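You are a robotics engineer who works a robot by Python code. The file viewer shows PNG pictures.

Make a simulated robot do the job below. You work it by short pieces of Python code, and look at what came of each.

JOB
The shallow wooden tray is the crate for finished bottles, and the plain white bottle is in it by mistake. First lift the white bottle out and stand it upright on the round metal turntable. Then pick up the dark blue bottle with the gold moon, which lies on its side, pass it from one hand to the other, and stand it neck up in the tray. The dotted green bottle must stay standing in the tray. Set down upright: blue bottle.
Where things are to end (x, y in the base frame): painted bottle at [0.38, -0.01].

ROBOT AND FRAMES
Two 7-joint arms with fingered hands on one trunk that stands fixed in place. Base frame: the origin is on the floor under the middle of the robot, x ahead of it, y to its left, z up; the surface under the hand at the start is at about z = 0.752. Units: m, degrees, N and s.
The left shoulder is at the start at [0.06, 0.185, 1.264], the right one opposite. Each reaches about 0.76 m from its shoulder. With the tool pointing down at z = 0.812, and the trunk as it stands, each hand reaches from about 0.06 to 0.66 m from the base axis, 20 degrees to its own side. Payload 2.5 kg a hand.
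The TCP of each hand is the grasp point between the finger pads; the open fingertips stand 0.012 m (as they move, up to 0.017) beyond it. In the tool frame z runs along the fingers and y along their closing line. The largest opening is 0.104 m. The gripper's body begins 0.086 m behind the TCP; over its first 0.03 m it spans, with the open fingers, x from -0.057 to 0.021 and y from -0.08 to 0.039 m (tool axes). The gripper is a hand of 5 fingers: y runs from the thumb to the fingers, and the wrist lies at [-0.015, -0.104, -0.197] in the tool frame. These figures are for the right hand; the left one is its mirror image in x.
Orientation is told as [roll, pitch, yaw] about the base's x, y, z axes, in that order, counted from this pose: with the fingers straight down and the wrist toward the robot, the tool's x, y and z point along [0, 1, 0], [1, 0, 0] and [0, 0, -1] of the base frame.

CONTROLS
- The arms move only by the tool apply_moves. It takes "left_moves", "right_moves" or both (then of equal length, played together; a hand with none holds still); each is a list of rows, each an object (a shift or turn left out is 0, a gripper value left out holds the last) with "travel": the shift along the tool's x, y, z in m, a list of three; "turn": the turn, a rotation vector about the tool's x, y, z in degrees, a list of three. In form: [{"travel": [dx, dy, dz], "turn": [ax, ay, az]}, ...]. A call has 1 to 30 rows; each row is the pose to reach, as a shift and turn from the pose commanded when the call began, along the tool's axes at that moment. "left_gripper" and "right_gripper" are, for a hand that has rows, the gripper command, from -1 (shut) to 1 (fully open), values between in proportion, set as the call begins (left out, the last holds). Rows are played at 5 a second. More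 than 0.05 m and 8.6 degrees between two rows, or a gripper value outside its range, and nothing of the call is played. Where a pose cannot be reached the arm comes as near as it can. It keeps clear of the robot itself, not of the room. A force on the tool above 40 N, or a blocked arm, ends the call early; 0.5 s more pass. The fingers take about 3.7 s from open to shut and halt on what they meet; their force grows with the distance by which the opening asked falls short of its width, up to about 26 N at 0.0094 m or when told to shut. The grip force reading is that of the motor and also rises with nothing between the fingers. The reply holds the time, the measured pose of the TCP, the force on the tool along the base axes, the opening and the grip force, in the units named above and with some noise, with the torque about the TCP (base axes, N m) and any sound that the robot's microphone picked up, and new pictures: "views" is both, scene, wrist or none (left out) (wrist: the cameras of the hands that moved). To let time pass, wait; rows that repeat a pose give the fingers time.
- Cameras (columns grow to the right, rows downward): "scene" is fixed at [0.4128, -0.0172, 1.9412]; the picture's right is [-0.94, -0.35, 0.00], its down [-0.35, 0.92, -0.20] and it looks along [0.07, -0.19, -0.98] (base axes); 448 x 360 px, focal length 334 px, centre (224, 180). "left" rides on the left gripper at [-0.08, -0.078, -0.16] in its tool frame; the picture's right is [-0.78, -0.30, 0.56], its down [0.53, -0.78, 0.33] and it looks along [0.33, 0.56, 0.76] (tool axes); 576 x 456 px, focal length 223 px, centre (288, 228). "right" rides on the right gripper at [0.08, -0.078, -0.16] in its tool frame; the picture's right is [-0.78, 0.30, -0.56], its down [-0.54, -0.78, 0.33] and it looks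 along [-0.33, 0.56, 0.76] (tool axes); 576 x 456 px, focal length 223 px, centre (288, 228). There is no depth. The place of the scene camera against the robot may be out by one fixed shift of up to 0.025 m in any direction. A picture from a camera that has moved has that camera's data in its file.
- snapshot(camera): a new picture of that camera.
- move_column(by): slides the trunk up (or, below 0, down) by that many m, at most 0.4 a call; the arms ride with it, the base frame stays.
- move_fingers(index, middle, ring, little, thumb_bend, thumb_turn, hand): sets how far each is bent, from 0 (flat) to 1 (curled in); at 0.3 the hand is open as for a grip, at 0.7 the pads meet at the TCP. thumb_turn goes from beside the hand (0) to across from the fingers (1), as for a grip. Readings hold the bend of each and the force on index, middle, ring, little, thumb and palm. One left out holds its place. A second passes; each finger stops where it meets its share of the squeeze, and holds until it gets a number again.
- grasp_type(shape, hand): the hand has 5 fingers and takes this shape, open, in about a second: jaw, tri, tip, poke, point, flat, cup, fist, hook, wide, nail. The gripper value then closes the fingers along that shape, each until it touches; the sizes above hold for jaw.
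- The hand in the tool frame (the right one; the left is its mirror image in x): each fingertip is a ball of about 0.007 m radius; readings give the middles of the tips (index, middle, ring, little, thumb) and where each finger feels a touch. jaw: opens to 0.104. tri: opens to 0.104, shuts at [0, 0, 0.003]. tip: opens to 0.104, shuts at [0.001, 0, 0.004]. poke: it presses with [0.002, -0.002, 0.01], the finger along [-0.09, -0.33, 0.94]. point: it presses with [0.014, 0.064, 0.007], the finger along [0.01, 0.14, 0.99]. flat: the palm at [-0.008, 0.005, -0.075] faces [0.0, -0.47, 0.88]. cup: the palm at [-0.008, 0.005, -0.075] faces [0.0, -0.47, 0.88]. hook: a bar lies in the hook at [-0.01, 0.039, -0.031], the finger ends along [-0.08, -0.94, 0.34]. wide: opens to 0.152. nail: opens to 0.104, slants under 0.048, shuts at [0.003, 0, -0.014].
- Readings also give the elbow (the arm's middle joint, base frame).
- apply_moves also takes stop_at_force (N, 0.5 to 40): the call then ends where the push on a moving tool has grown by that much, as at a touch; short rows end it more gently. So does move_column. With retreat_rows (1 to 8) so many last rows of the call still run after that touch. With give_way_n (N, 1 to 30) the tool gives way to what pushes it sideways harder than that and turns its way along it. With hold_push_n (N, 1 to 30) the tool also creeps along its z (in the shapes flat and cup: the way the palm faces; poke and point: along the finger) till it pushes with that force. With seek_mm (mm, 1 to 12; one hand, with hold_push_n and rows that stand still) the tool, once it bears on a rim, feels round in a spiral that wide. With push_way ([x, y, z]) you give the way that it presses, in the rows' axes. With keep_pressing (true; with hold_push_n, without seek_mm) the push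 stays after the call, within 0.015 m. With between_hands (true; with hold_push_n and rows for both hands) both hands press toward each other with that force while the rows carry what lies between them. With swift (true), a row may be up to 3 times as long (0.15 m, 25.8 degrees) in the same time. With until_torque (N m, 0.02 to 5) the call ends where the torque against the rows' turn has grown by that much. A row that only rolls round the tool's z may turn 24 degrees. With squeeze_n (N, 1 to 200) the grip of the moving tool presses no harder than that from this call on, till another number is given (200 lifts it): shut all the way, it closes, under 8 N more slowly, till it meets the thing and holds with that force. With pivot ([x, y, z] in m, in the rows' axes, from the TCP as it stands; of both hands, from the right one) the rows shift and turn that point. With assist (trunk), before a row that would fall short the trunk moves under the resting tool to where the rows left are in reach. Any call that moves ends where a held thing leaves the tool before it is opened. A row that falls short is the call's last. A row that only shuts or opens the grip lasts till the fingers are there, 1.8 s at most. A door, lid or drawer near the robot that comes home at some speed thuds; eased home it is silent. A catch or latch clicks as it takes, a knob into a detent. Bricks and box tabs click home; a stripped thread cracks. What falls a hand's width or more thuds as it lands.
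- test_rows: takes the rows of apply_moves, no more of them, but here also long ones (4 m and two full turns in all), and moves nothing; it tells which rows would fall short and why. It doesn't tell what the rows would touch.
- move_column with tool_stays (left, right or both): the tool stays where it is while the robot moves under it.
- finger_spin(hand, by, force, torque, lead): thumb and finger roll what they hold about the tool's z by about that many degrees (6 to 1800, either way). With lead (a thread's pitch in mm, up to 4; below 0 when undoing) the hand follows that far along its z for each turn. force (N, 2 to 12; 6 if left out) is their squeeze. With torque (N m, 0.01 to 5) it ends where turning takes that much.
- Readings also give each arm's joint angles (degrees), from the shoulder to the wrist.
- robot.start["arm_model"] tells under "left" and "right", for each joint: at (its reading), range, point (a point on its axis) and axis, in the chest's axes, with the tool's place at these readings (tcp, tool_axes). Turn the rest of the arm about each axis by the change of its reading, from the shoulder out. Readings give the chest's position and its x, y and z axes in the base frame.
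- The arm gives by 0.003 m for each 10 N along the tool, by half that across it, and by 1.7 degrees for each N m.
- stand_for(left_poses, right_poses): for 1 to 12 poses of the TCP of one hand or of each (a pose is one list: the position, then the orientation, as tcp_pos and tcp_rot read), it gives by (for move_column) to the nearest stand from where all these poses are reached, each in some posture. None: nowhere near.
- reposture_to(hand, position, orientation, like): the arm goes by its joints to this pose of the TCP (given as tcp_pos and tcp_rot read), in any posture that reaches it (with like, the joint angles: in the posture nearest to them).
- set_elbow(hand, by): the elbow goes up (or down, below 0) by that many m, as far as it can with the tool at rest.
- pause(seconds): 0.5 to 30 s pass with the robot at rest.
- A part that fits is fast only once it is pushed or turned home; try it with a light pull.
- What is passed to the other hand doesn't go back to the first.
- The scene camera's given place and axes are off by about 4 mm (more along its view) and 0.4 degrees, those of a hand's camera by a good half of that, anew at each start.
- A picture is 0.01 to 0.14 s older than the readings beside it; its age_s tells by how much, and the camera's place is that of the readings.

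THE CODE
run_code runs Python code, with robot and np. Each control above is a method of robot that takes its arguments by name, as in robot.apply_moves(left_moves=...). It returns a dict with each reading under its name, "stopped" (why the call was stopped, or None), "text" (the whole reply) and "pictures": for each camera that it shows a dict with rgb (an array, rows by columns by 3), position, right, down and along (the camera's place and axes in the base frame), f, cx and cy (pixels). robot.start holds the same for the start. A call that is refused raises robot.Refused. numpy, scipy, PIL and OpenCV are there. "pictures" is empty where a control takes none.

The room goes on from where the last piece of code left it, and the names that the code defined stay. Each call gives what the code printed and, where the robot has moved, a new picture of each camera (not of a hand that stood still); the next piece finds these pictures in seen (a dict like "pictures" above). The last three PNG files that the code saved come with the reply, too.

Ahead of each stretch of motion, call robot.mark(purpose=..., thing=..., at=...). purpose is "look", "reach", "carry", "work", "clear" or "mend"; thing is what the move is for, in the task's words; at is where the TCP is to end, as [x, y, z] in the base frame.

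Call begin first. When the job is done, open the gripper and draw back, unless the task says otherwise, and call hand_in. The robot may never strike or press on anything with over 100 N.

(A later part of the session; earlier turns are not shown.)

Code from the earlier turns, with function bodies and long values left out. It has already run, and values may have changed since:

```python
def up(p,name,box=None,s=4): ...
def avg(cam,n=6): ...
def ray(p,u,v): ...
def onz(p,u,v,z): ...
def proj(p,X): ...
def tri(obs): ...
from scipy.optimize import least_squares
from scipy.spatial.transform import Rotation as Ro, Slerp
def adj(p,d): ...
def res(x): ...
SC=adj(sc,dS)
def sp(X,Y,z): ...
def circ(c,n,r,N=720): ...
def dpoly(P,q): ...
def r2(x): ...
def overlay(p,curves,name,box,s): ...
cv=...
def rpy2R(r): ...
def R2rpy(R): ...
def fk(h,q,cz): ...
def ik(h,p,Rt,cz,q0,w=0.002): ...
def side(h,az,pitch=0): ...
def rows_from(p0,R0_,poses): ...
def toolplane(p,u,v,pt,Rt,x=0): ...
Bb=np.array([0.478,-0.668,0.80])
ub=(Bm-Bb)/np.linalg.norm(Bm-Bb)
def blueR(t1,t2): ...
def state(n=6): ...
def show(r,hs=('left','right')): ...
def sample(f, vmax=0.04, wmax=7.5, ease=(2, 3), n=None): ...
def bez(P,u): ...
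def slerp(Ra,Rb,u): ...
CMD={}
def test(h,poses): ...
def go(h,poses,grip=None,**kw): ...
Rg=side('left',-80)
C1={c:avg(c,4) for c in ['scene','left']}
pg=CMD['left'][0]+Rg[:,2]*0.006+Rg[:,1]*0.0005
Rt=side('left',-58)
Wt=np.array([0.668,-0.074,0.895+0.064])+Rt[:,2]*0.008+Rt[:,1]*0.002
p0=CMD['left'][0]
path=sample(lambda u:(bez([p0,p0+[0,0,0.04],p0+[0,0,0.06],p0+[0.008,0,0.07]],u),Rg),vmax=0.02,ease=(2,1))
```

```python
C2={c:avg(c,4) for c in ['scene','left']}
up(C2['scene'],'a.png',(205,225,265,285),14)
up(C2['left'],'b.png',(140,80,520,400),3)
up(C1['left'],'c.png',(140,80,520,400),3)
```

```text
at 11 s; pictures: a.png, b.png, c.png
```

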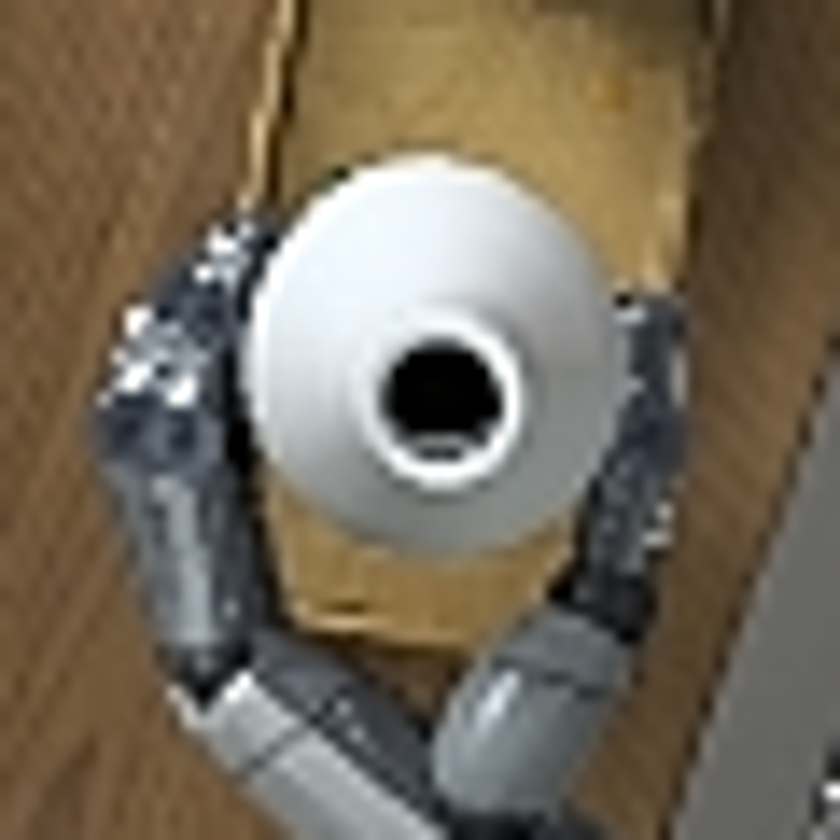

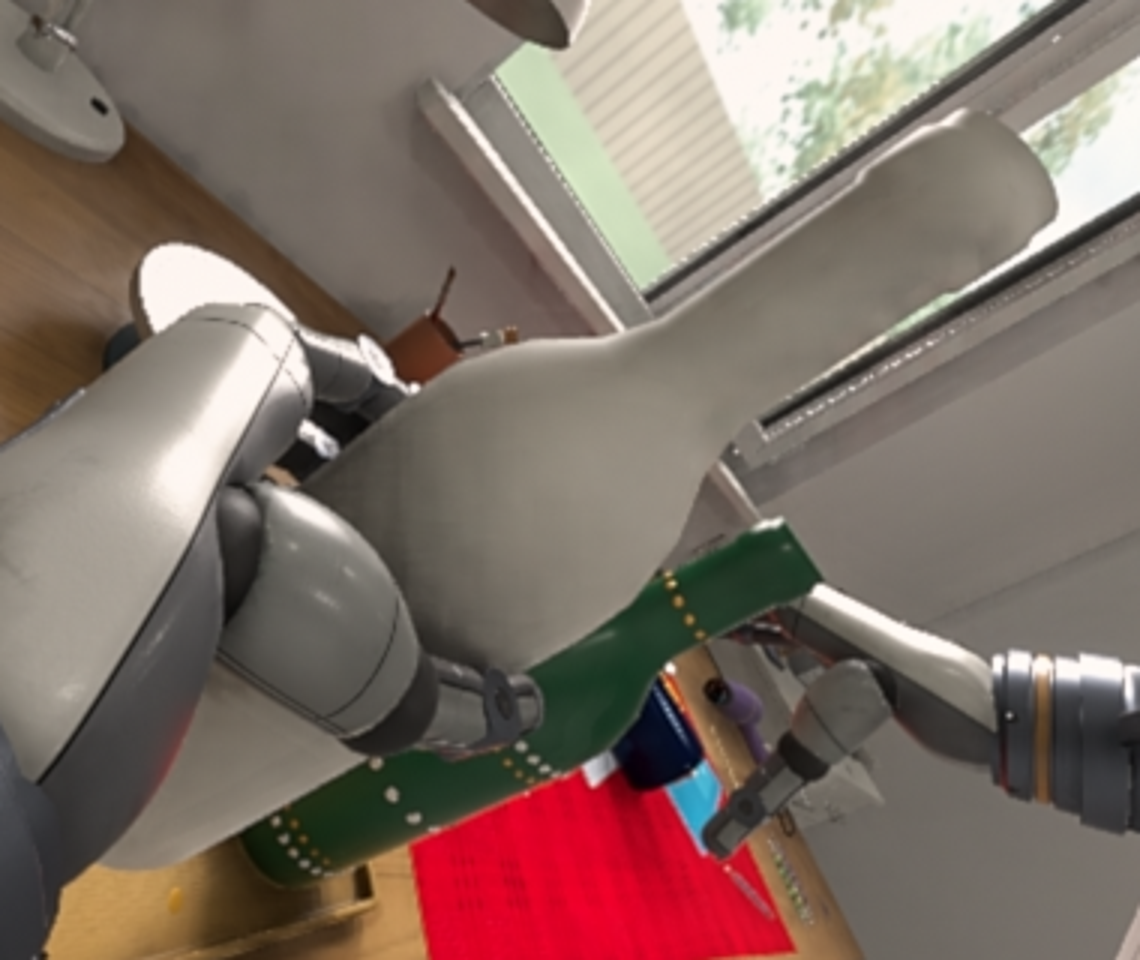

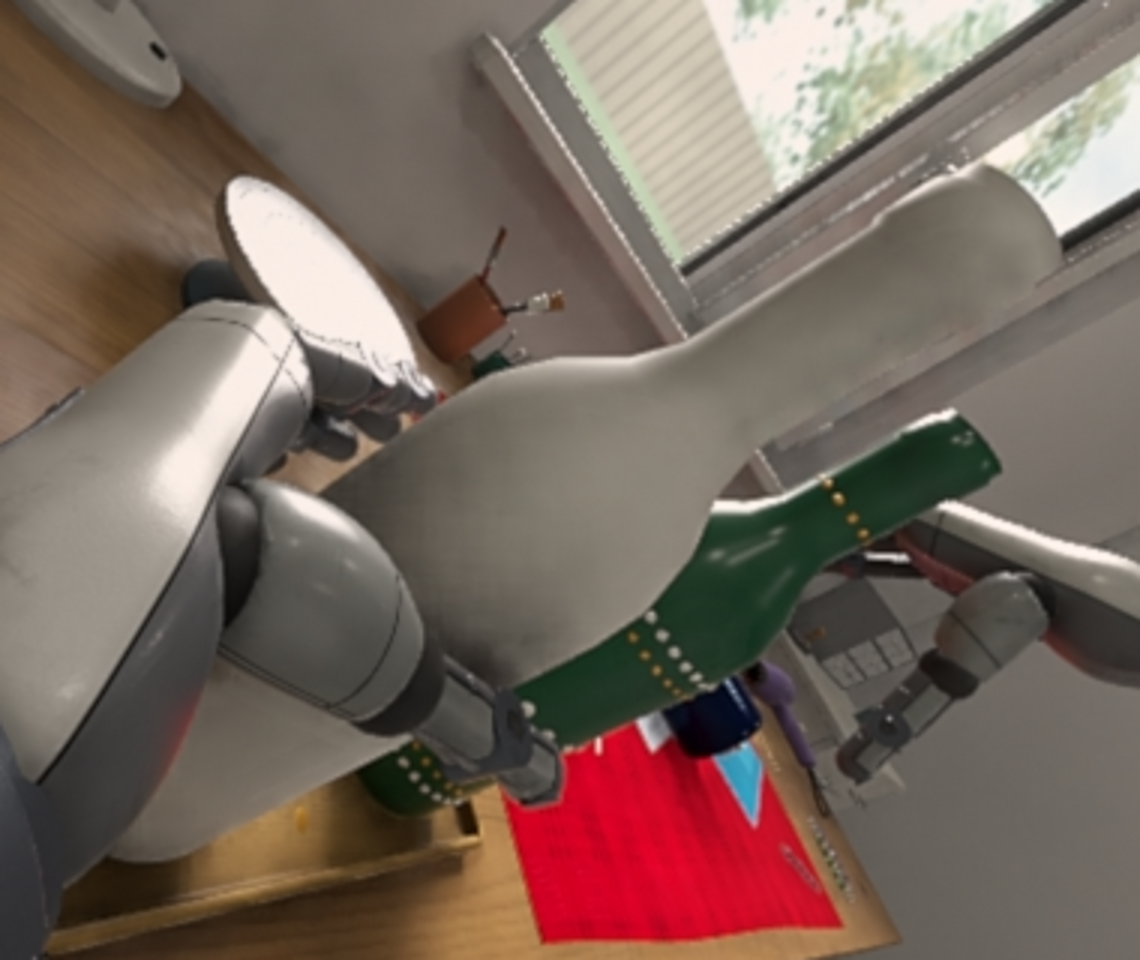

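```python
t0=onz(SC,195+45.2,220+31.2,1.045);b0=onz(SC,195+43.5,220+31.0,0.92)
t1=onz(SC,205+441/14,225+398/14,1.115);b1=onz(SC,205+434/14,225+362/14,0.99)
print(t0,b0,t1,b1)
ax=(t1-b1)-(t0-b0)*[1,1,0];ax/=np.linalg.norm(ax);print('axis',ax,np.degrees(np.arccos(ax[2])))
wp=[(0.004,0.036),(0.09,0.0375),(0.14,0.0375),(0.173,0.036),(0.233,0.015),(0.263,0.014),(0.285,0.015)]
base=t1+[0.002,0,0]-ax*0.288
overlay(C2['left'],[circ(base+ax*s_,ax,r_,60) for s_,r_ in wp],'a.png',(140,80,520,400),3)
def align(a,b):
    c=np.cross(a,b);n=np.linalg.norm(c);return Ro.from_rotvec(c/n*np.arctan2(n,np.dot(a,b))).as_matrix() if n>1e-9 else np.eye(3)
pc,Rc=CMD['left']
base_t=Rc.T@(base-pc);ax_t=Rc.T@ax;print(base,base_t,ax_t)
Rt=side('left',-58);Rt=align(Rt@ax_t,[0,0,1])@Rt
Wt=np.array([0.668,-0.074,0.821])-Rt@base_t;print(Wt)
hov=Wt+[0,0,0.01]
path=sample(lambda u:(bez([pc,pc+[0.07,0,0.035],hov+[-0.06,0.015,0.025],hov+[0,0,0.015],hov],u),slerp(Rc,Rt,u)),vmax=0.032,ease=(2,4))
test('left',path)
for p,R in path: print(np.round(p+R@base_t,3))
```

```text
[ 0.38605312 -0.00656744  1.045     ] [ 0.38550441 -0.00565906  0.92      ] [0.39568353 0.00168547 1.115     ] [ 0.39488389 -0.00348568  0.99      ]
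axis [0.00200506 0.04857878 0.99881734] 2.7868276108128947
[ 0.39710607 -0.01230522  0.82734061] [ 0.13765939  0.0024488  -0.00207756] [-0.99881734  0.01041022 -0.04749258]
[ 0.66927242 -0.08336047  0.95837243]
13 rows: every row is in reach
left fingertips at the last pose, as now bent (base frame): [[0.703, -0.067, 0.973], [0.703, -0.066, 0.957], [0.701, -0.062, 0.94], [0.695, -0.05, 0.926], [0.635, -0.108, 0.967]]
[ 0.406 -0.012  0.831]
[ 0.424 -0.014  0.838]
[ 0.452 -0.018  0.844]
[ 0.48  -0.024  0.848]
[ 0.509 -0.031  0.851]
[ 0.537 -0.038  0.852]
[ 0.565 -0.046  0.852]
[ 0.593 -0.054  0.851]
[ 0.62  -0.062  0.848]
[ 0.642 -0.068  0.845]
[ 0.658 -0.072  0.84 ]
[ 0.667 -0.074  0.835]
[ 0.668 -0.074  0.831]
at 11 s; pictures: scene, a.png
```

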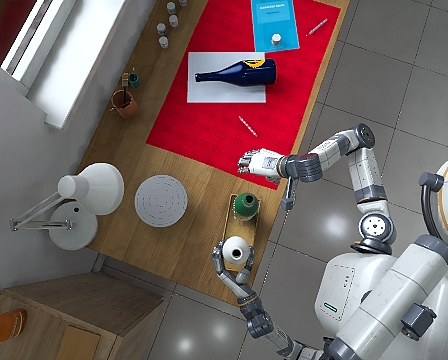

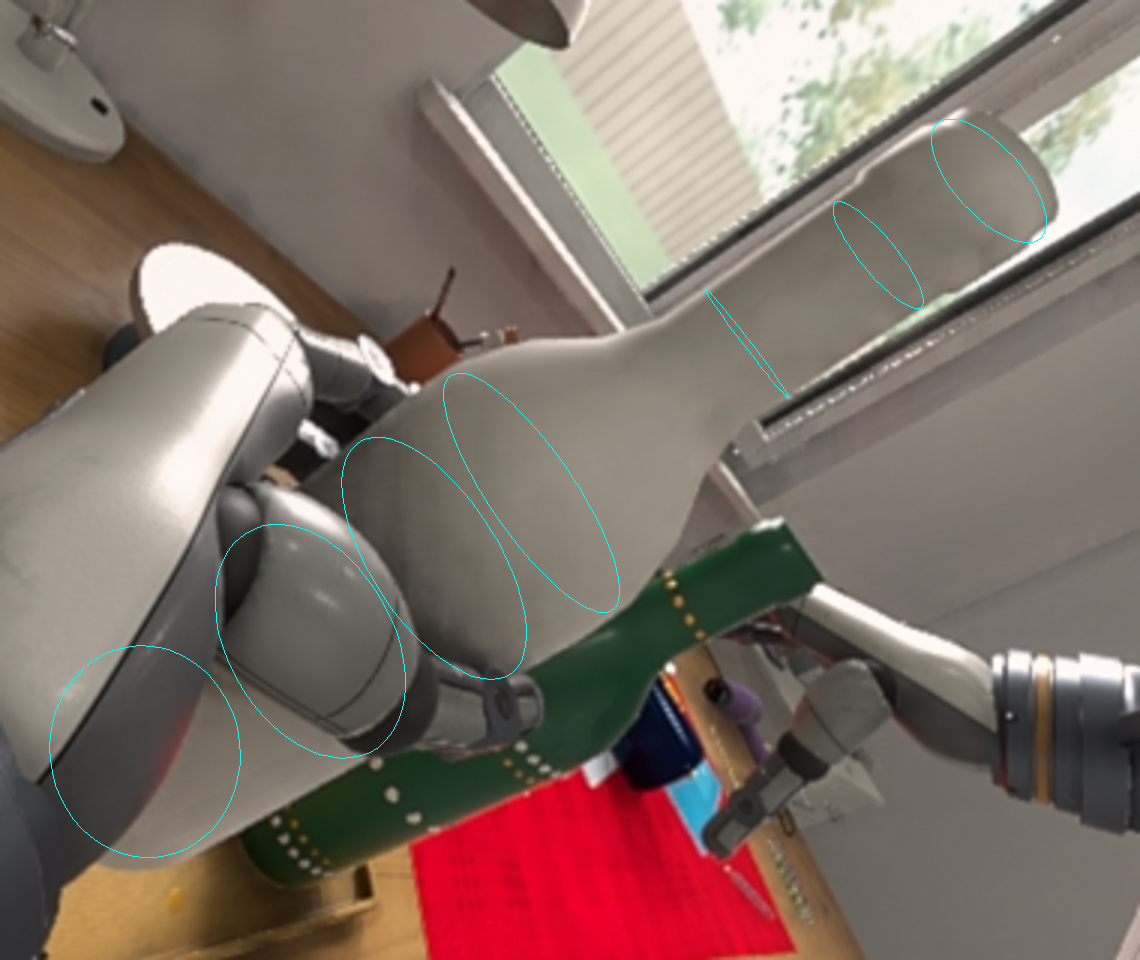

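```python
robot.mark(purpose='carry',thing='white bottle',at=Wt.tolist())
r=go('left',path)
if not r['stopped']:
    r=go('left',[(hov+[0,0,-0.003*i],Rt) for i in range(1,8)],stop_at_force=3)
```

```text
stopped None t 14.6 chest [0.0009, 0.0005, 1.0431]
  left_tcp_pos [0.669, -0.0825, 0.9687]
  left_tcp_rot [-87.1, -0.6, 32.1]
  left_force [0.5, 0.3, -4.4]
  left_ft_torque [0.0, -0.05, 0.0]
  left_gripper_width 0.0639
  left_finger_force 25.7
  left_shape jaw
  left_bend [0.47, 0.47, 0.46, 0.47, 0.45, 0.99]
  left_finger forces [12.8, 6.9, 4.5, 2.0, 27.1, 0.0]
  left_fingertips [[-0.0044, 0.0372, 0.0046], [0.0111, 0.0372, 0.0036], [0.028, 0.0376, -0.0004], [0.043, 0.039, -0.0115], [0.0004, -0.0435, 0.0032]]
  left_touch [[-0.0052, 0.0336, 0.0002], [0.0112, 0.0328, 0.0026], [0.0277, 0.0344, -0.0008], [0.0434, 0.0335, -0.013], [0.0, -0.0405, -0.0039]]
  left_joint angles [46.8, -3.2, -30.9, 72.6, -5.3, -29.0, 112.5]
  left_elbow [0.2663, 0.161, 0.8713]
  left joints allow a turn about the tool's z of [70.0, -100.0]
  cmd [ 0.6693 -0.0834  0.9684] rot err [0.15 0.09 0.12]
stopped stopped in row 5 (left hand): the force on the tool changed by as much as was asked; the commanded pose now lies on the row's line, as far along as the tool got t 16.1 chest [-0.0006, 0.0002, 1.0437]
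  left_tcp_pos [0.6697, -0.0844, 0.9608]
  left_tcp_rot [-87.1, -0.5, 32.1]
  left_force [-0.3, -0.3, -2.7]
  left_ft_torque [-0.07, -0.03, 0.01]
  left_gripper_width 0.0627
  left_finger_force 26.0
  left_shape jaw
  left_bend [0.48, 0.47, 0.46, 0.48, 0.45, 1.0]
  left_finger forces [12.4, 6.7, 4.2, 2.5, 27.1, 0.0]
  left_fingertips [[-0.0067, 0.0365, 0.0042], [0.0111, 0.0372, 0.0036], [0.0272, 0.0376, 0.0], [0.0432, 0.0386, -0.0128], [0.0006, -0.0444, 0.0025]]
  left_touch [[-0.0061, 0.033, -0.0005], [0.0112, 0.0327, 0.0022], [0.0272, 0.0347, -0.001], [0.0418, 0.034, -0.0126], [0.0, -0.0401, -0.0035]]
  left_joint angles [48.2, -0.5, -36.1, 71.6, -8.4, -28.1, 121.2]
  left_elbow [0.2721, 0.1734, 0.8772]
  left joints allow a turn about the tool's z of [70.0, -100.0]
  stopped in row 5 (left hand) the force on the tool changed by as much as was asked; the commanded pose now lies on the row's line, as far along as the tool got
  cmd [ 0.6697 -0.0844  0.9608] rot err [0. 0. 0.]
at 16 s; pictures: scene, left
```

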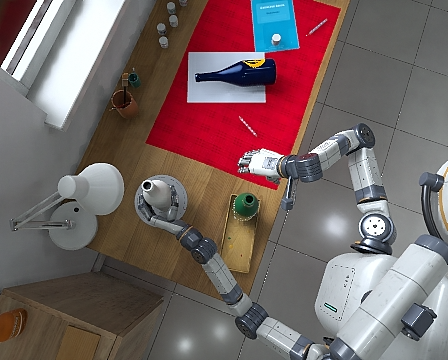

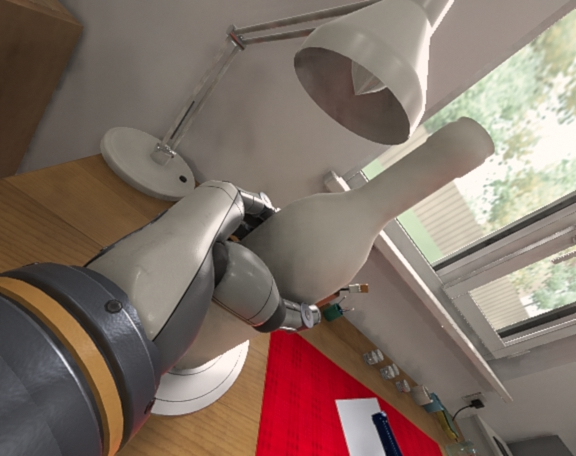

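```python
pc,Rc=CMD['left']
robot.mark(purpose='clear',thing='white bottle',at=(pc-[0,0,0.0015]).tolist())
r=go('left',[(pc-[0,0,0.0015],Rc)]*2,grip=1)
D1={c:avg(c,6) for c in ['scene','left','right']}
up(D1['scene'],'a.png',(120,160,280,290),7)
up(D1['right'],'b.png',(0,120,240,340),5)
```

```text
stopped None t 17.7 chest [-0.0008, 0.0002, 1.0437]
  left_tcp_pos [0.6702, -0.0824, 0.9579]
  left_tcp_rot [-87.1, -0.5, 32.1]
  left_force [-0.8, 0.2, -0.1]
  left_ft_torque [0.02, -0.02, 0.0]
  left_gripper_width 0.104
  left_finger_force 0.3
  left_shape jaw
  left_bend [0.3, 0.3, 0.3, 0.31, 0.29, 0.97]
  left_finger forces [0.1, 0.0, 0.0, 0.1, 0.0, 0.0]
  left_fingertips [[-0.0067, 0.0586, 0.0033], [0.0104, 0.0595, 0.0038], [0.0284, 0.0599, 0.0002], [0.043, 0.0566, -0.0189], [-0.0002, -0.0604, 0.0002]]
  left_joint angles [48.1, -0.5, -36.0, 71.1, -8.5, -27.6, 121.1]
  left_elbow [0.2721, 0.1734, 0.8772]
  left joints allow a turn about the tool's z of [70.0, -100.0]
  cmd [ 0.6697 -0.0844  0.9593] rot err [0. 0. 0.]
at 18 s; pictures: scene, left, a.png, b.png
```

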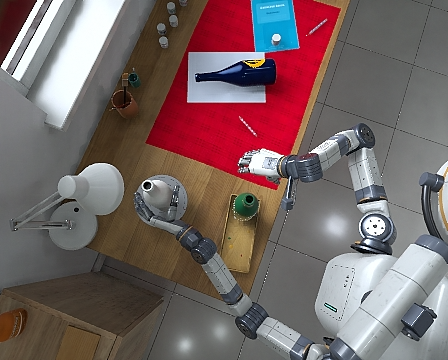

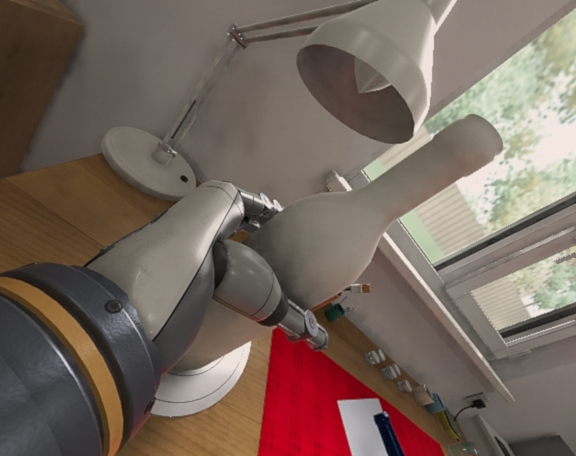

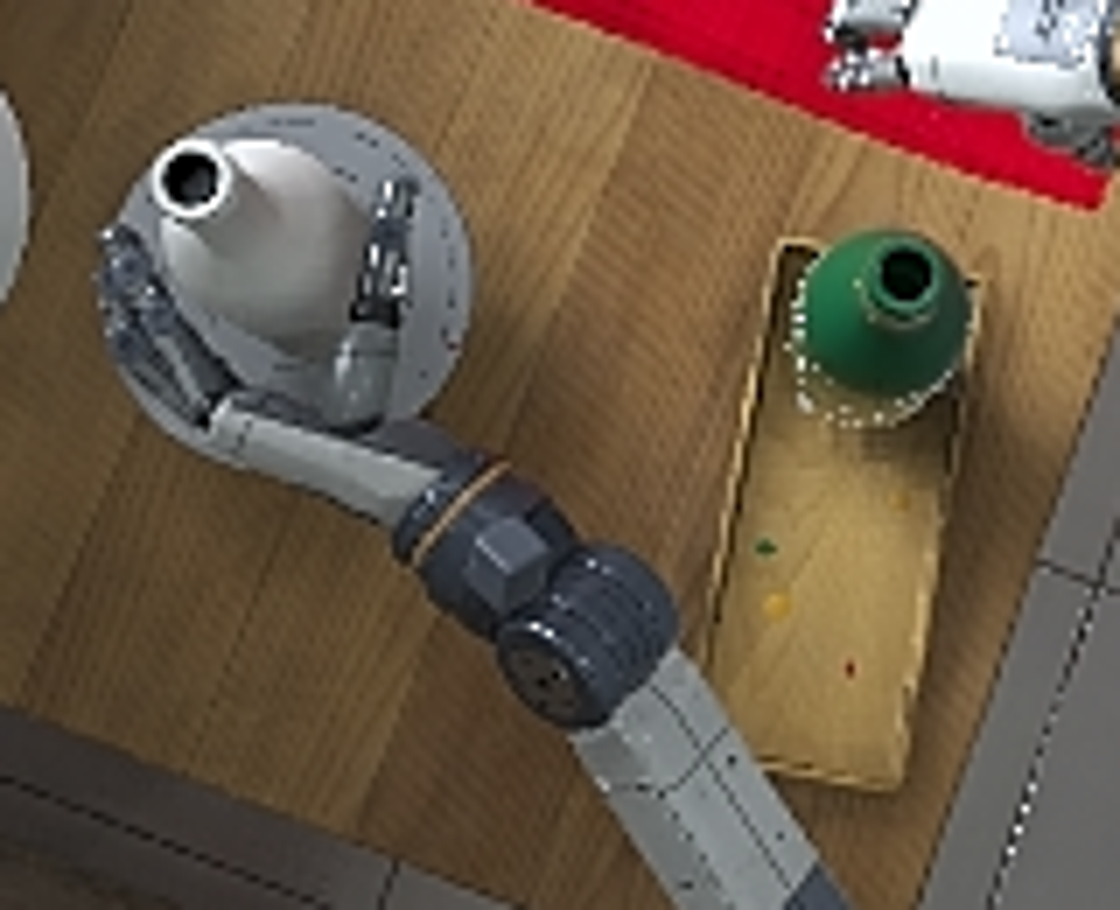

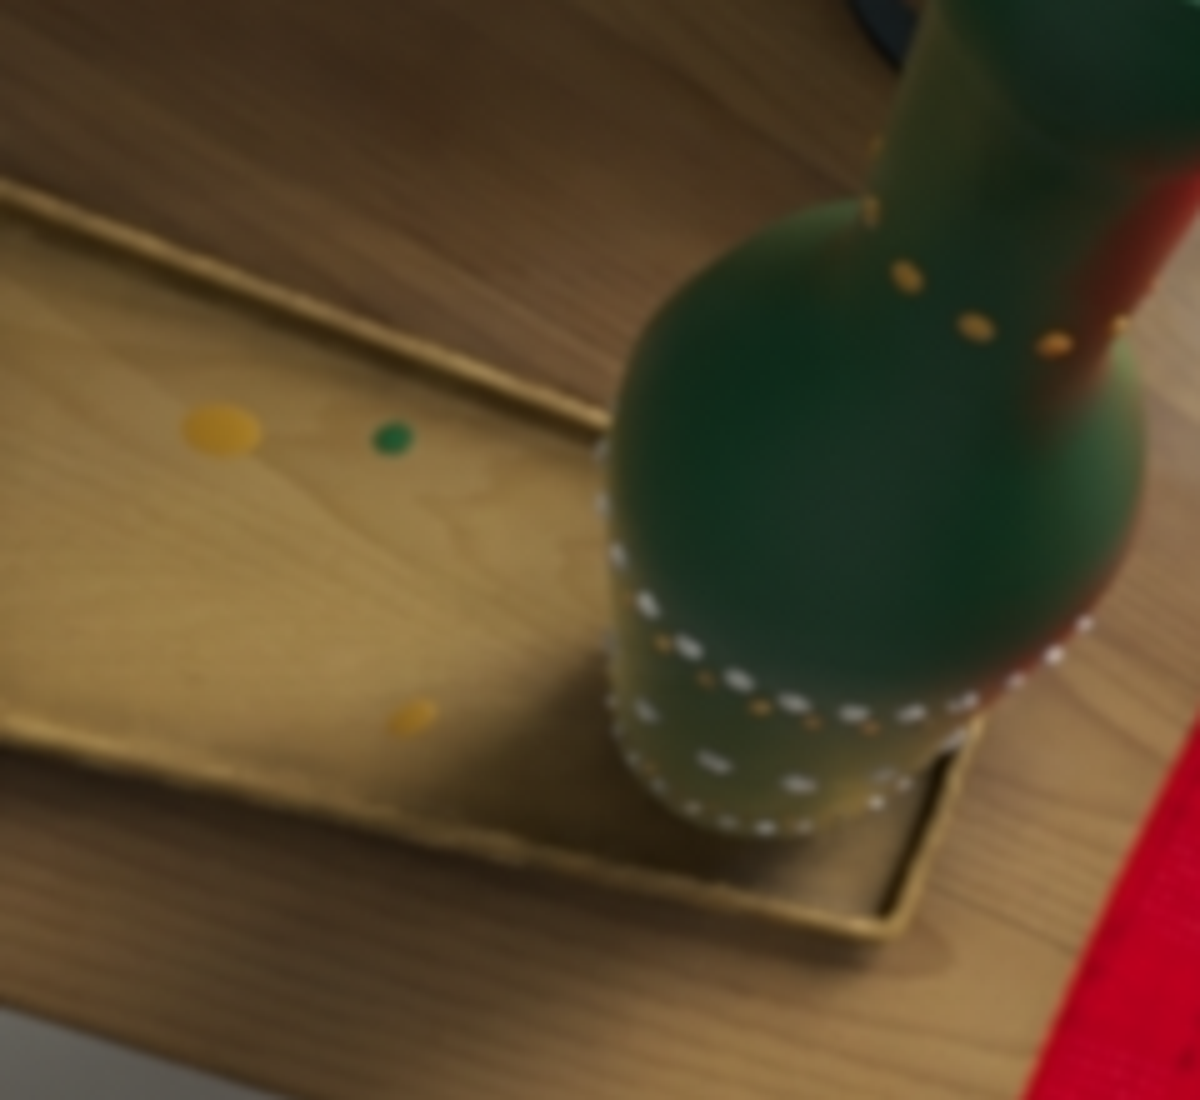

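```python
pc,Rc=CMD['left'];Rw=side('left',-85);pw=np.array([0.535,0.02,1.0])
path=sample(lambda u:(bez([pc,pc-Rc[:,2]*0.07,pc-Rc[:,2]*0.13+[0,0,0.02],pw],u),slerp(Rc,Rw,max(0,(u-0.3)/0.7)**1.5)),vmax=0.03,ease=(2,2))
for p,R in path:
    print(np.round(p,3),[round(np.linalg.norm((p+R@np.array(t))[:2]-[0.668,-0.074])-0.0375-0.007,3) for t in ([0,0.059,0.004],[0,-0.06,0.002])])
t=test('left',path)
if 'every row' in t['text']:
    robot.mark(purpose='clear',thing='white bottle',at=pw.tolist())
    r=go('left',path)
```

```text
[ 0.665 -0.077  0.96 ] [np.float64(0.011), np.float64(0.02)]
[ 0.655 -0.061  0.962] [np.float64(0.012), np.float64(0.022)]
[ 0.64  -0.039  0.966] [np.float64(0.023), np.float64(0.034)]
[ 0.623 -0.018  0.972] [np.float64(0.038), np.float64(0.055)]
[0.603 0.001 0.979] [np.float64(0.052), np.float64(0.083)]
[0.581 0.014 0.988] [np.float64(0.063), np.float64(0.114)]
[0.558 0.02  0.994] [np.float64(0.07), np.float64(0.142)]
[0.543 0.02  0.998] [np.float64(0.074), np.float64(0.159)]
[0.535 0.02  1.   ] [np.float64(0.076), np.float64(0.167)]
9 rows: every row is in reach
left fingertips at the last pose, as now bent (base frame): [[0.594, 0.024, 1.005], [0.594, 0.023, 0.988], [0.595, 0.027, 0.971], [0.59, 0.045, 0.956], [0.475, 0.015, 0.999]]
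stopped None t 20.1 chest [-0.0008, 0.0002, 1.0437]
  left_tcp_pos [0.5363, 0.0228, 1.0]
  left_tcp_rot [-90.3, -0.1, 5.1]
  left_force [-0.1, 0.8, 0.7]
  left_ft_torque [-0.03, 0.04, -0.02]
  left_gripper_width 0.0976
  left_finger_force 0.2
  left_shape jaw
  left_bend [0.3, 0.3, 0.3, 0.31, 0.35, 0.97]
  left_finger forces [0.0, 0.0, 0.0, 0.0, 0.0, 0.0]
  left_fingertips [[-0.0067, 0.0586, 0.0033], [0.0104, 0.0595, 0.0038], [0.0284, 0.0599, 0.0002], [0.043, 0.0566, -0.0189], [0.0005, -0.059, 0.0009]]
  left_joint angles [67.9, 53.2, -73.9, 103.3, 67.1, -0.9, 99.8]
  left_elbow [0.2255, 0.3917, 0.9808]
  left joints allow a turn about the tool's z of [110.0, -140.0]
  cmd [0.535 0.02  1.   ] rot err [-0.29 -0.13  0.1 ]
at 20 s; pictures: scene, left
```

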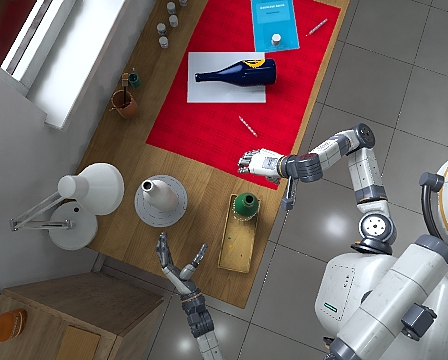

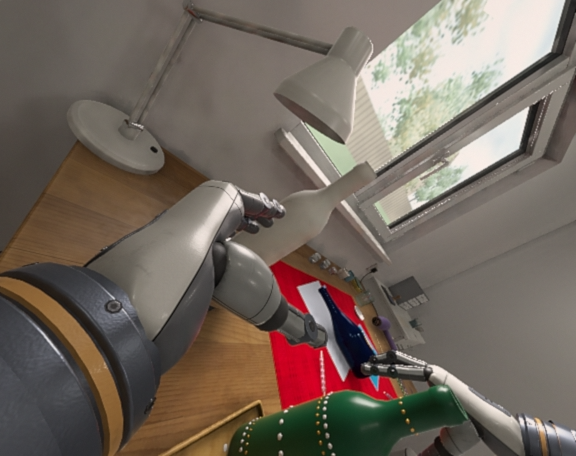

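```python
E1={c:avg(c,6) for c in ['scene','left','right']}
Rb=blueR(28,8);Bg=Bb+ub*0.103;print(np.round(Rb,3),Bg)
preB=Bg-Rb[:,2]*0.09
pc,Rc=CMD['right']
path=sample(lambda u:(bez([pc,pc+[0.02,-0.14,0.01],preB-Rb[:,2]*0.09,preB],u),slerp(Rc,Rb,u)),vmax=0.042,ease=(2,3))
for p,R in path: print(np.round(p,3),'cam',np.round(p+R@[0.08,-0.078,-0.16],3))
t=test('right',path+[(Bg+Rb[:,2]*0.008,Rb)])
if 'every row' in t['text']:
    robot.mark(purpose='reach',thing='blue bottle',at=Bg.tolist())
    r=go('right',path)
```

```text
[[ 0.867  0.378  0.325]
 [ 0.483 -0.798 -0.361]
 [ 0.123  0.469 -0.874]] [ 0.57107792 -0.62389218  0.8       ]
[ 0.404 -0.253  0.945] cam [ 0.327 -0.17   1.104]
[ 0.41  -0.279  0.947] cam [ 0.332 -0.189  1.102]
[ 0.419 -0.318  0.949] cam [ 0.344 -0.219  1.099]
[ 0.431 -0.357  0.95 ] cam [ 0.359 -0.249  1.095]
[ 0.444 -0.395  0.949] cam [ 0.376 -0.279  1.09 ]
[ 0.459 -0.432  0.947] cam [ 0.396 -0.308  1.084]
[ 0.475 -0.469  0.943] cam [ 0.418 -0.337  1.075]
[ 0.491 -0.505  0.936] cam [ 0.443 -0.366  1.063]
[ 0.509 -0.539  0.925] cam [ 0.469 -0.392  1.048]
[ 0.524 -0.566  0.91 ] cam [ 0.495 -0.414  1.029]
[ 0.534 -0.581  0.896] cam [ 0.513 -0.425  1.011]
[ 0.539 -0.589  0.885] cam [ 0.524 -0.431  0.999]
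[ 0.542 -0.591  0.879] cam [ 0.53  -0.433  0.992]
14 rows: every row is in reach
right fingertips at the last pose, as now bent (base frame): [[0.601, -0.671, 0.817], [0.587, -0.68, 0.815], [0.571, -0.687, 0.816], [0.551, -0.686, 0.83], [0.551, -0.58, 0.762]]
stopped None t 28.2 chest [0.0, 0.0, 1.0429]
  right_tcp_pos [0.5422, -0.5913, 0.877]
  right_tcp_rot [7.8, -27.8, -64.7]
  right_force [0.0, -0.5, 1.2]
  right_ft_torque [-0.01, 0.05, -0.01]
  right_gripper_width 0.1036
  right_finger_force 0.1
  right_shape jaw
  right_bend [0.3, 0.3, 0.3, 0.3, 0.3, 0.97]
  right_finger forces [0.0, 0.0, 0.1, 0.1, 0.0, 0.0]
  right_fingertips [[0.006, 0.0582, 0.0024], [-0.0104, 0.059, 0.0034], [-0.0272, 0.0587, -0.0001], [-0.0434, 0.0571, -0.0192], [0.0003, -0.0596, 0.0018]]
  right_joint angles [57.3, 67.8, -52.5, 73.1, -163.7, 63.5, -99.4]
  right_elbow [0.166, -0.4292, 0.9867]
  right joints allow a turn about the tool's z of [60.0, -40.0]
  cmd [ 0.5418 -0.5914  0.8787] rot err [ 0.11  0.25 -0.15]
at 28 s; pictures: scene, right
```

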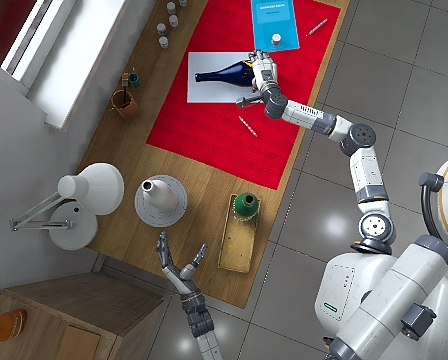

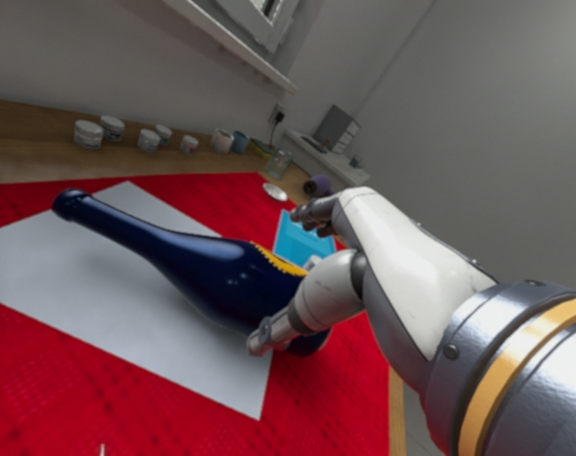

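```python
F1={c:avg(c,5) for c in ['scene','right']}
bp=[(0.0,0.038),(0.012,0.046),(0.06,0.046),(0.12,0.046),(0.165,0.031),(0.215,0.016),(0.26,0.0135),(0.288,0.015),(0.297,0.014)]
overlay(F1['right'],[circ(Bb+ub*s_,ub,r_,60) for s_,r_ in bp],'a.png',(30,160,350,380),4)
p=dict(F1['right']);p['rgb']=255*(p['rgb']/255)**0.6
up(p,'b.png',(30,160,350,380),4)
```

```text
at 32 s; pictures: a.png, b.png
```

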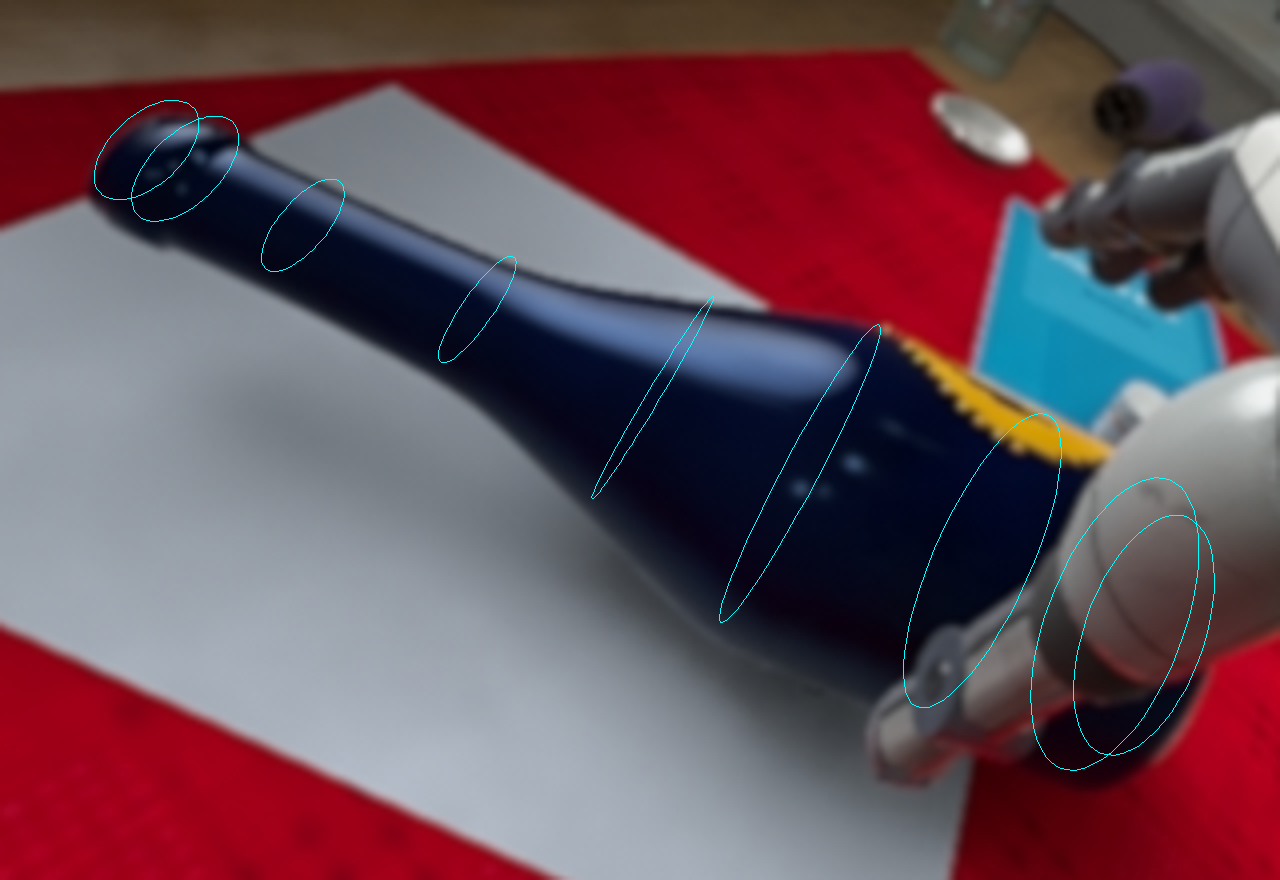

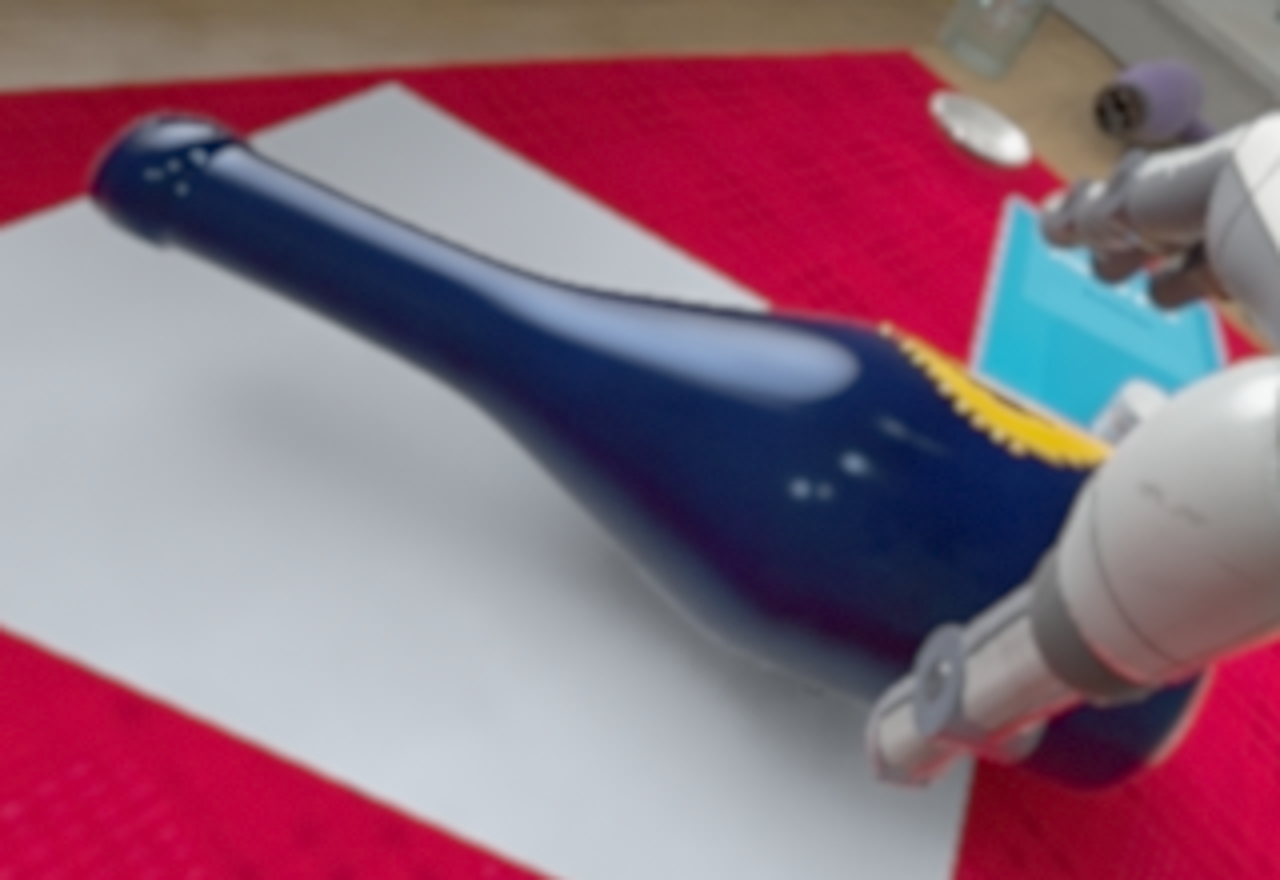

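```python
FR=F1['right']
print('paper FR',onz(SC,185+42/12,45+85/12,0.753),onz(FR,30+395/4,160+82/4,0.753),tri([(SC,185+42/12,45+85/12),(FR,30+395/4,160+82/4)]))
print('paper NL',onz(SC,120+729/5,513/5,0.753),onz(FR,260.3,419.3,0.753),tri([(SC,120+729/5,513/5),(FR,260.3,419.3)]))
def ldist(p,u,v,b,a):
    o,d=ray(p,u,v);n=np.cross(d,a);n/=np.linalg.norm(n);dist=(o-b)@n
    t=np.linalg.lstsq(np.c_[d,-a],b-o,rcond=None)[0];return dist,t[1]
fr=lambda X,Y:(FR,30+X/4,160+Y/4);ss=lambda X,Y:(SC,185+X/12,45+Y/12)
body=[fr(960,368),fr(1040,412),fr(1090,440),fr(790,672),fr(860,703),fr(1030,772),ss(760,177),ss(1020,161),ss(780,496),ss(1040,478)]
neck=[fr(330,182),fr(270,291),ss(260,338),ss(267,431)]
def r3(x):
    a=np.array([np.cos(x[2]),np.sin(x[2]),0]);b=np.array([0.478,x[0],x[1]])
    return [abs(ldist(*o,b,a)[0])-x[3] for o in body]+[abs(ldist(*o,b,a)[0])-x[4] for o in neck]
s=least_squares(r3,[-0.668,0.8,0.44,0.046,0.014],x_scale=0.01);print(s.x,np.round(s.fun,4))
ub=np.array([np.cos(s.x[2]),np.sin(s.x[2]),0]);Bb=np.array([0.478,s.x[0],s.x[1]])
for o in [fr(160,113),fr(215,120),fr(250,145),fr(400,215),fr(520,268),fr(600,289),fr(760,310),fr(850,320),fr(885,327),fr(100,210),fr(160,245),fr(180,247),fr(440,378),fr(520,445),fr(620,548),fr(700,622),fr(740,648)]:
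    print(np.round(ldist(*o,Bb,ub),4))
print((sp(125,393,Bb[2])-Bb)@ub,(sp(1090,315,Bb[2])-Bb)@ub)
```

```text
paper FR [ 0.82458829 -0.65397681  0.753     ] [ 0.82509581 -0.65559744  0.753     ] (array([ 0.82419023, -0.6542152 ,  0.75371247]), [0.0006, 0.0006])
paper NL [ 0.47106375 -0.55956494  0.753     ] [ 0.46674082 -0.56092904  0.753     ] (array([ 0.47054226, -0.5530153 ,  0.7672498 ]), [0.0001, 0.0001])
[-0.66868255  0.79651202  0.44567361  0.0479632   0.01446532] [ 0.0007  0.0003 -0.0001  0.0007  0.0011  0.0006  0.0005 -0.001  -0.0019
 -0.0008  0.0005  0.0008 -0.0008 -0.0006]
[0.0118 0.3017]
[0.0162 0.2914]
[0.0145 0.2819]
[0.0154 0.2445]
[0.0168 0.2129]
[0.0214 0.1926]
[0.0364 0.1521]
[0.046  0.1281]
[0.049 0.118]
[-0.0147  0.2977]
[-0.0162  0.2831]
[-0.0147  0.2795]
[-0.0173  0.214 ]
[-0.0241  0.1883]
[-0.0372  0.1528]
[-0.046   0.1252]
[-0.048   0.1125]
0.2974691799500536 -0.0030496298671767986
at 32 s; pictures: none, as the robot has not moved
```

```python
Bb=np.array([0.478,-0.667,0.7995])
Rb=blueR(24,8);Bg=Bb+ub*0.100+Rb[:,2]*0.008;print(Bg)
pc,Rc=CMD['right']
path=sample(lambda u:(bez([pc,Bg-Rb[:,2]*0.06,Bg],u),slerp(Rc,Rb,u*2)),vmax=0.02,ease=(1,3))
t=test('right',path)
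if 'every row' in t['text']:
    robot.mark(purpose='reach',thing='blue bottle',at=Bg.tolist())
    r=robot.grasp_type(shape='wide',hand='right');show(r,('right',))
    r=go('right',path,grip=0.8)
```

```text
[ 0.57062567 -0.62632096  0.79226276]
7 rows: every row is in reach
right fingertips at the last pose, as now bent (base frame): [[0.599, -0.672, 0.813], [0.584, -0.681, 0.81], [0.568, -0.688, 0.811], [0.549, -0.688, 0.826], [0.547, -0.578, 0.765]]
stopped None t 34.5 chest [-0.0001, 0.0, 1.0429]
  right_tcp_pos [0.5422, -0.591, 0.8771]
  right_tcp_rot [7.9, -27.8, -64.7]
  right_force [0.4, 0.2, 0.4]
  right_ft_torque [0.02, -0.01, 0.02]
  right_gripper_width 0.1506
  right_finger_force 0.1
  right_shape wide
  right_bend [0.17, 0.16, 0.14, 0.01, 0.0, 1.0]
  right_finger forces [0.0, 0.0, 0.1, 0.0, 0.0, 0.0]
  right_fingertips [[0.006, 0.0792, -0.0112], [-0.0103, 0.0815, -0.0131], [-0.0283, 0.0819, -0.0148], [-0.0452, 0.0754, -0.0354], [0.0018, -0.0832, -0.0149]]
  right_joint angles [57.3, 67.8, -52.5, 73.2, -163.6, 63.5, -99.5]
  right_elbow [0.166, -0.4292, 0.9867]
stopped None t 36.4 chest [-0.0002, 0.0009, 1.0419]
  right_tcp_pos [0.5687, -0.6265, 0.7921]
  right_tcp_rot [8.1, -23.9, -64.8]
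  right_force [-0.2, -0.8, 0.0]
  right_ft_torque [0.01, 0.0, -0.01]
  right_gripper_width 0.1387
  right_finger_force 0.0
  right_shape wide
  right_bend [0.2, 0.21, 0.19, 0.09, 0.0, 1.0]
  right_finger forces [0.1, 0.0, 0.1, 0.1, 0.0, 0.0]
  right_fingertips [[0.0054, 0.0754, -0.0086], [-0.0104, 0.077, -0.0075], [-0.028, 0.0756, -0.0111], [-0.0441, 0.072, -0.0315], [0.0001, -0.0763, -0.0088]]
  right_joint angles [62.7, 54.1, -62.4, 39.8, -160.8, 42.7, -100.9]
  right_elbow [0.2177, -0.3921, 0.9735]
  right joints allow a turn about the tool's z of [20.0, -30.0]
  cmd [ 0.5706 -0.6263  0.7923] rot err [ 0.13 -0.04 -0.29]
at 37 s; pictures: scene, right
```

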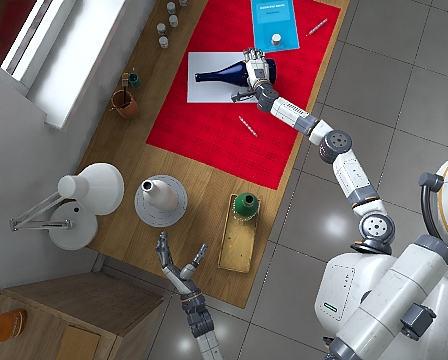

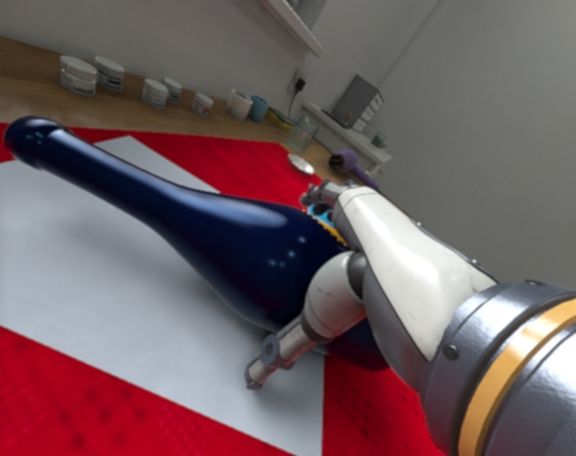

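```python
G0=dict(seen['right'])
r=go('right',[CMD['right']]*10,grip=-1)
```

```text
stopped None t 42.7 chest [-0.0005, 0.0012, 1.0419]
  right_tcp_pos [0.5695, -0.6261, 0.795]
  right_tcp_rot [8.3, -23.8, -65.0]
  right_force [-1.2, 1.7, 3.5]
  right_mean force [-0.27, 0.25, 2.63]
  right_ft_torque [0.11, -0.07, -0.02]
  right_gripper_width 0.0889
  right_finger_force 26.0
  right_shape wide
  right_bend [0.31, 0.39, 0.39, 0.29, 0.37, 0.97]
  right_finger forces [27.8, 9.8, 6.3, 0.1, 42.9, 0.0]
  right_fingertips [[0.0059, 0.0571, 0.0031], [-0.0115, 0.0463, 0.0042], [-0.0272, 0.0481, -0.0002], [-0.0425, 0.0592, -0.0198], [0.0006, -0.0572, 0.0019]]
  right_touch [[0.0069, 0.0414, -0.0212], [-0.0107, 0.0434, 0.0033], [-0.027, 0.043, -0.0009], None, [0.0008, -0.0491, -0.0207]]
  right_joint angles [62.7, 54.3, -62.2, 40.2, -160.6, 42.9, -100.9]
  right_elbow [0.2168, -0.3943, 0.9729]
  right joints allow a turn about the tool's z of [20.0, -30.0]
  cmd [ 0.5706 -0.6263  0.7923] rot err [ 0.3  -0.16 -0.41]
at 43 s; pictures: scene, right
```

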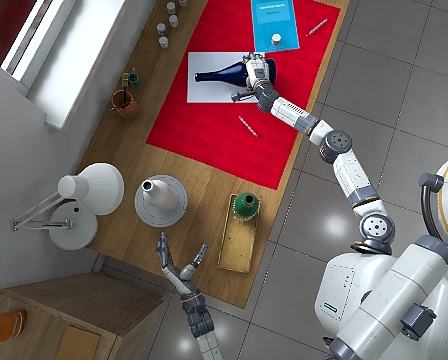

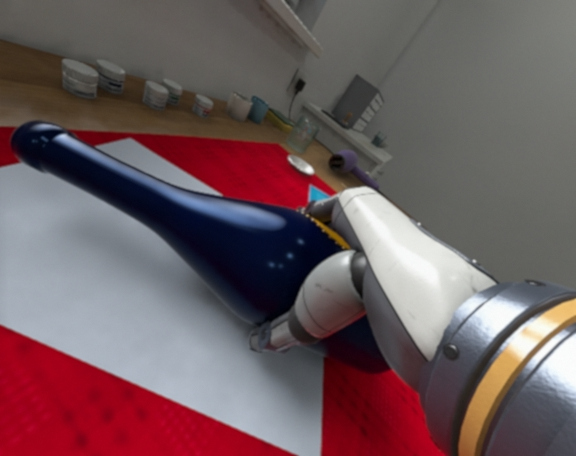

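```python
G1=dict(seen['right'])
robot.mark(purpose='carry',thing='blue bottle',at=[0.53,-0.27,0.99])
pc,Rc=CMD['right']
r=go('right',[(pc+np.array([-0.1,0.1,1])*d,Rc) for d in (0.005,0.012,0.021,0.03)])
```

```text
stopped None t 44.4 chest [0.0003, -0.0001, 1.0426]
  right_tcp_pos [0.5677, -0.6226, 0.8203]
  right_tcp_rot [7.9, -23.9, -64.4]
  right_force [0.2, -0.3, -5.7]
  right_ft_torque [-0.04, -0.03, 0.0]
  right_gripper_width 0.0892
  right_finger_force 25.7
  right_shape wide
  right_bend [0.33, 0.39, 0.39, 0.29, 0.36, 0.98]
  right_finger forces [26.7, 9.4, 5.6, 0.0, 43.1, 0.1]
  right_fingertips [[0.0064, 0.0552, 0.0038], [-0.0101, 0.0473, 0.005], [-0.0272, 0.0468, 0.0009], [-0.0425, 0.0592, -0.0198], [-0.0009, -0.057, 0.0006]]
  right_touch [[0.0075, 0.0412, -0.0202], [-0.0106, 0.0425, 0.0024], [-0.0271, 0.0429, -0.0005], None, [0.0005, -0.049, -0.0206]]
  right_joint angles [66.3, 58.6, -66.8, 47.2, -156.9, 47.1, -101.5]
  right_elbow [0.2052, -0.4031, 0.9866]
  right joints allow a turn about the tool's z of [30.0, -30.0]
  cmd [ 0.5676 -0.6233  0.8223] rot err [0.05 0.13 0.02]
at 45 s; pictures: scene, right
```

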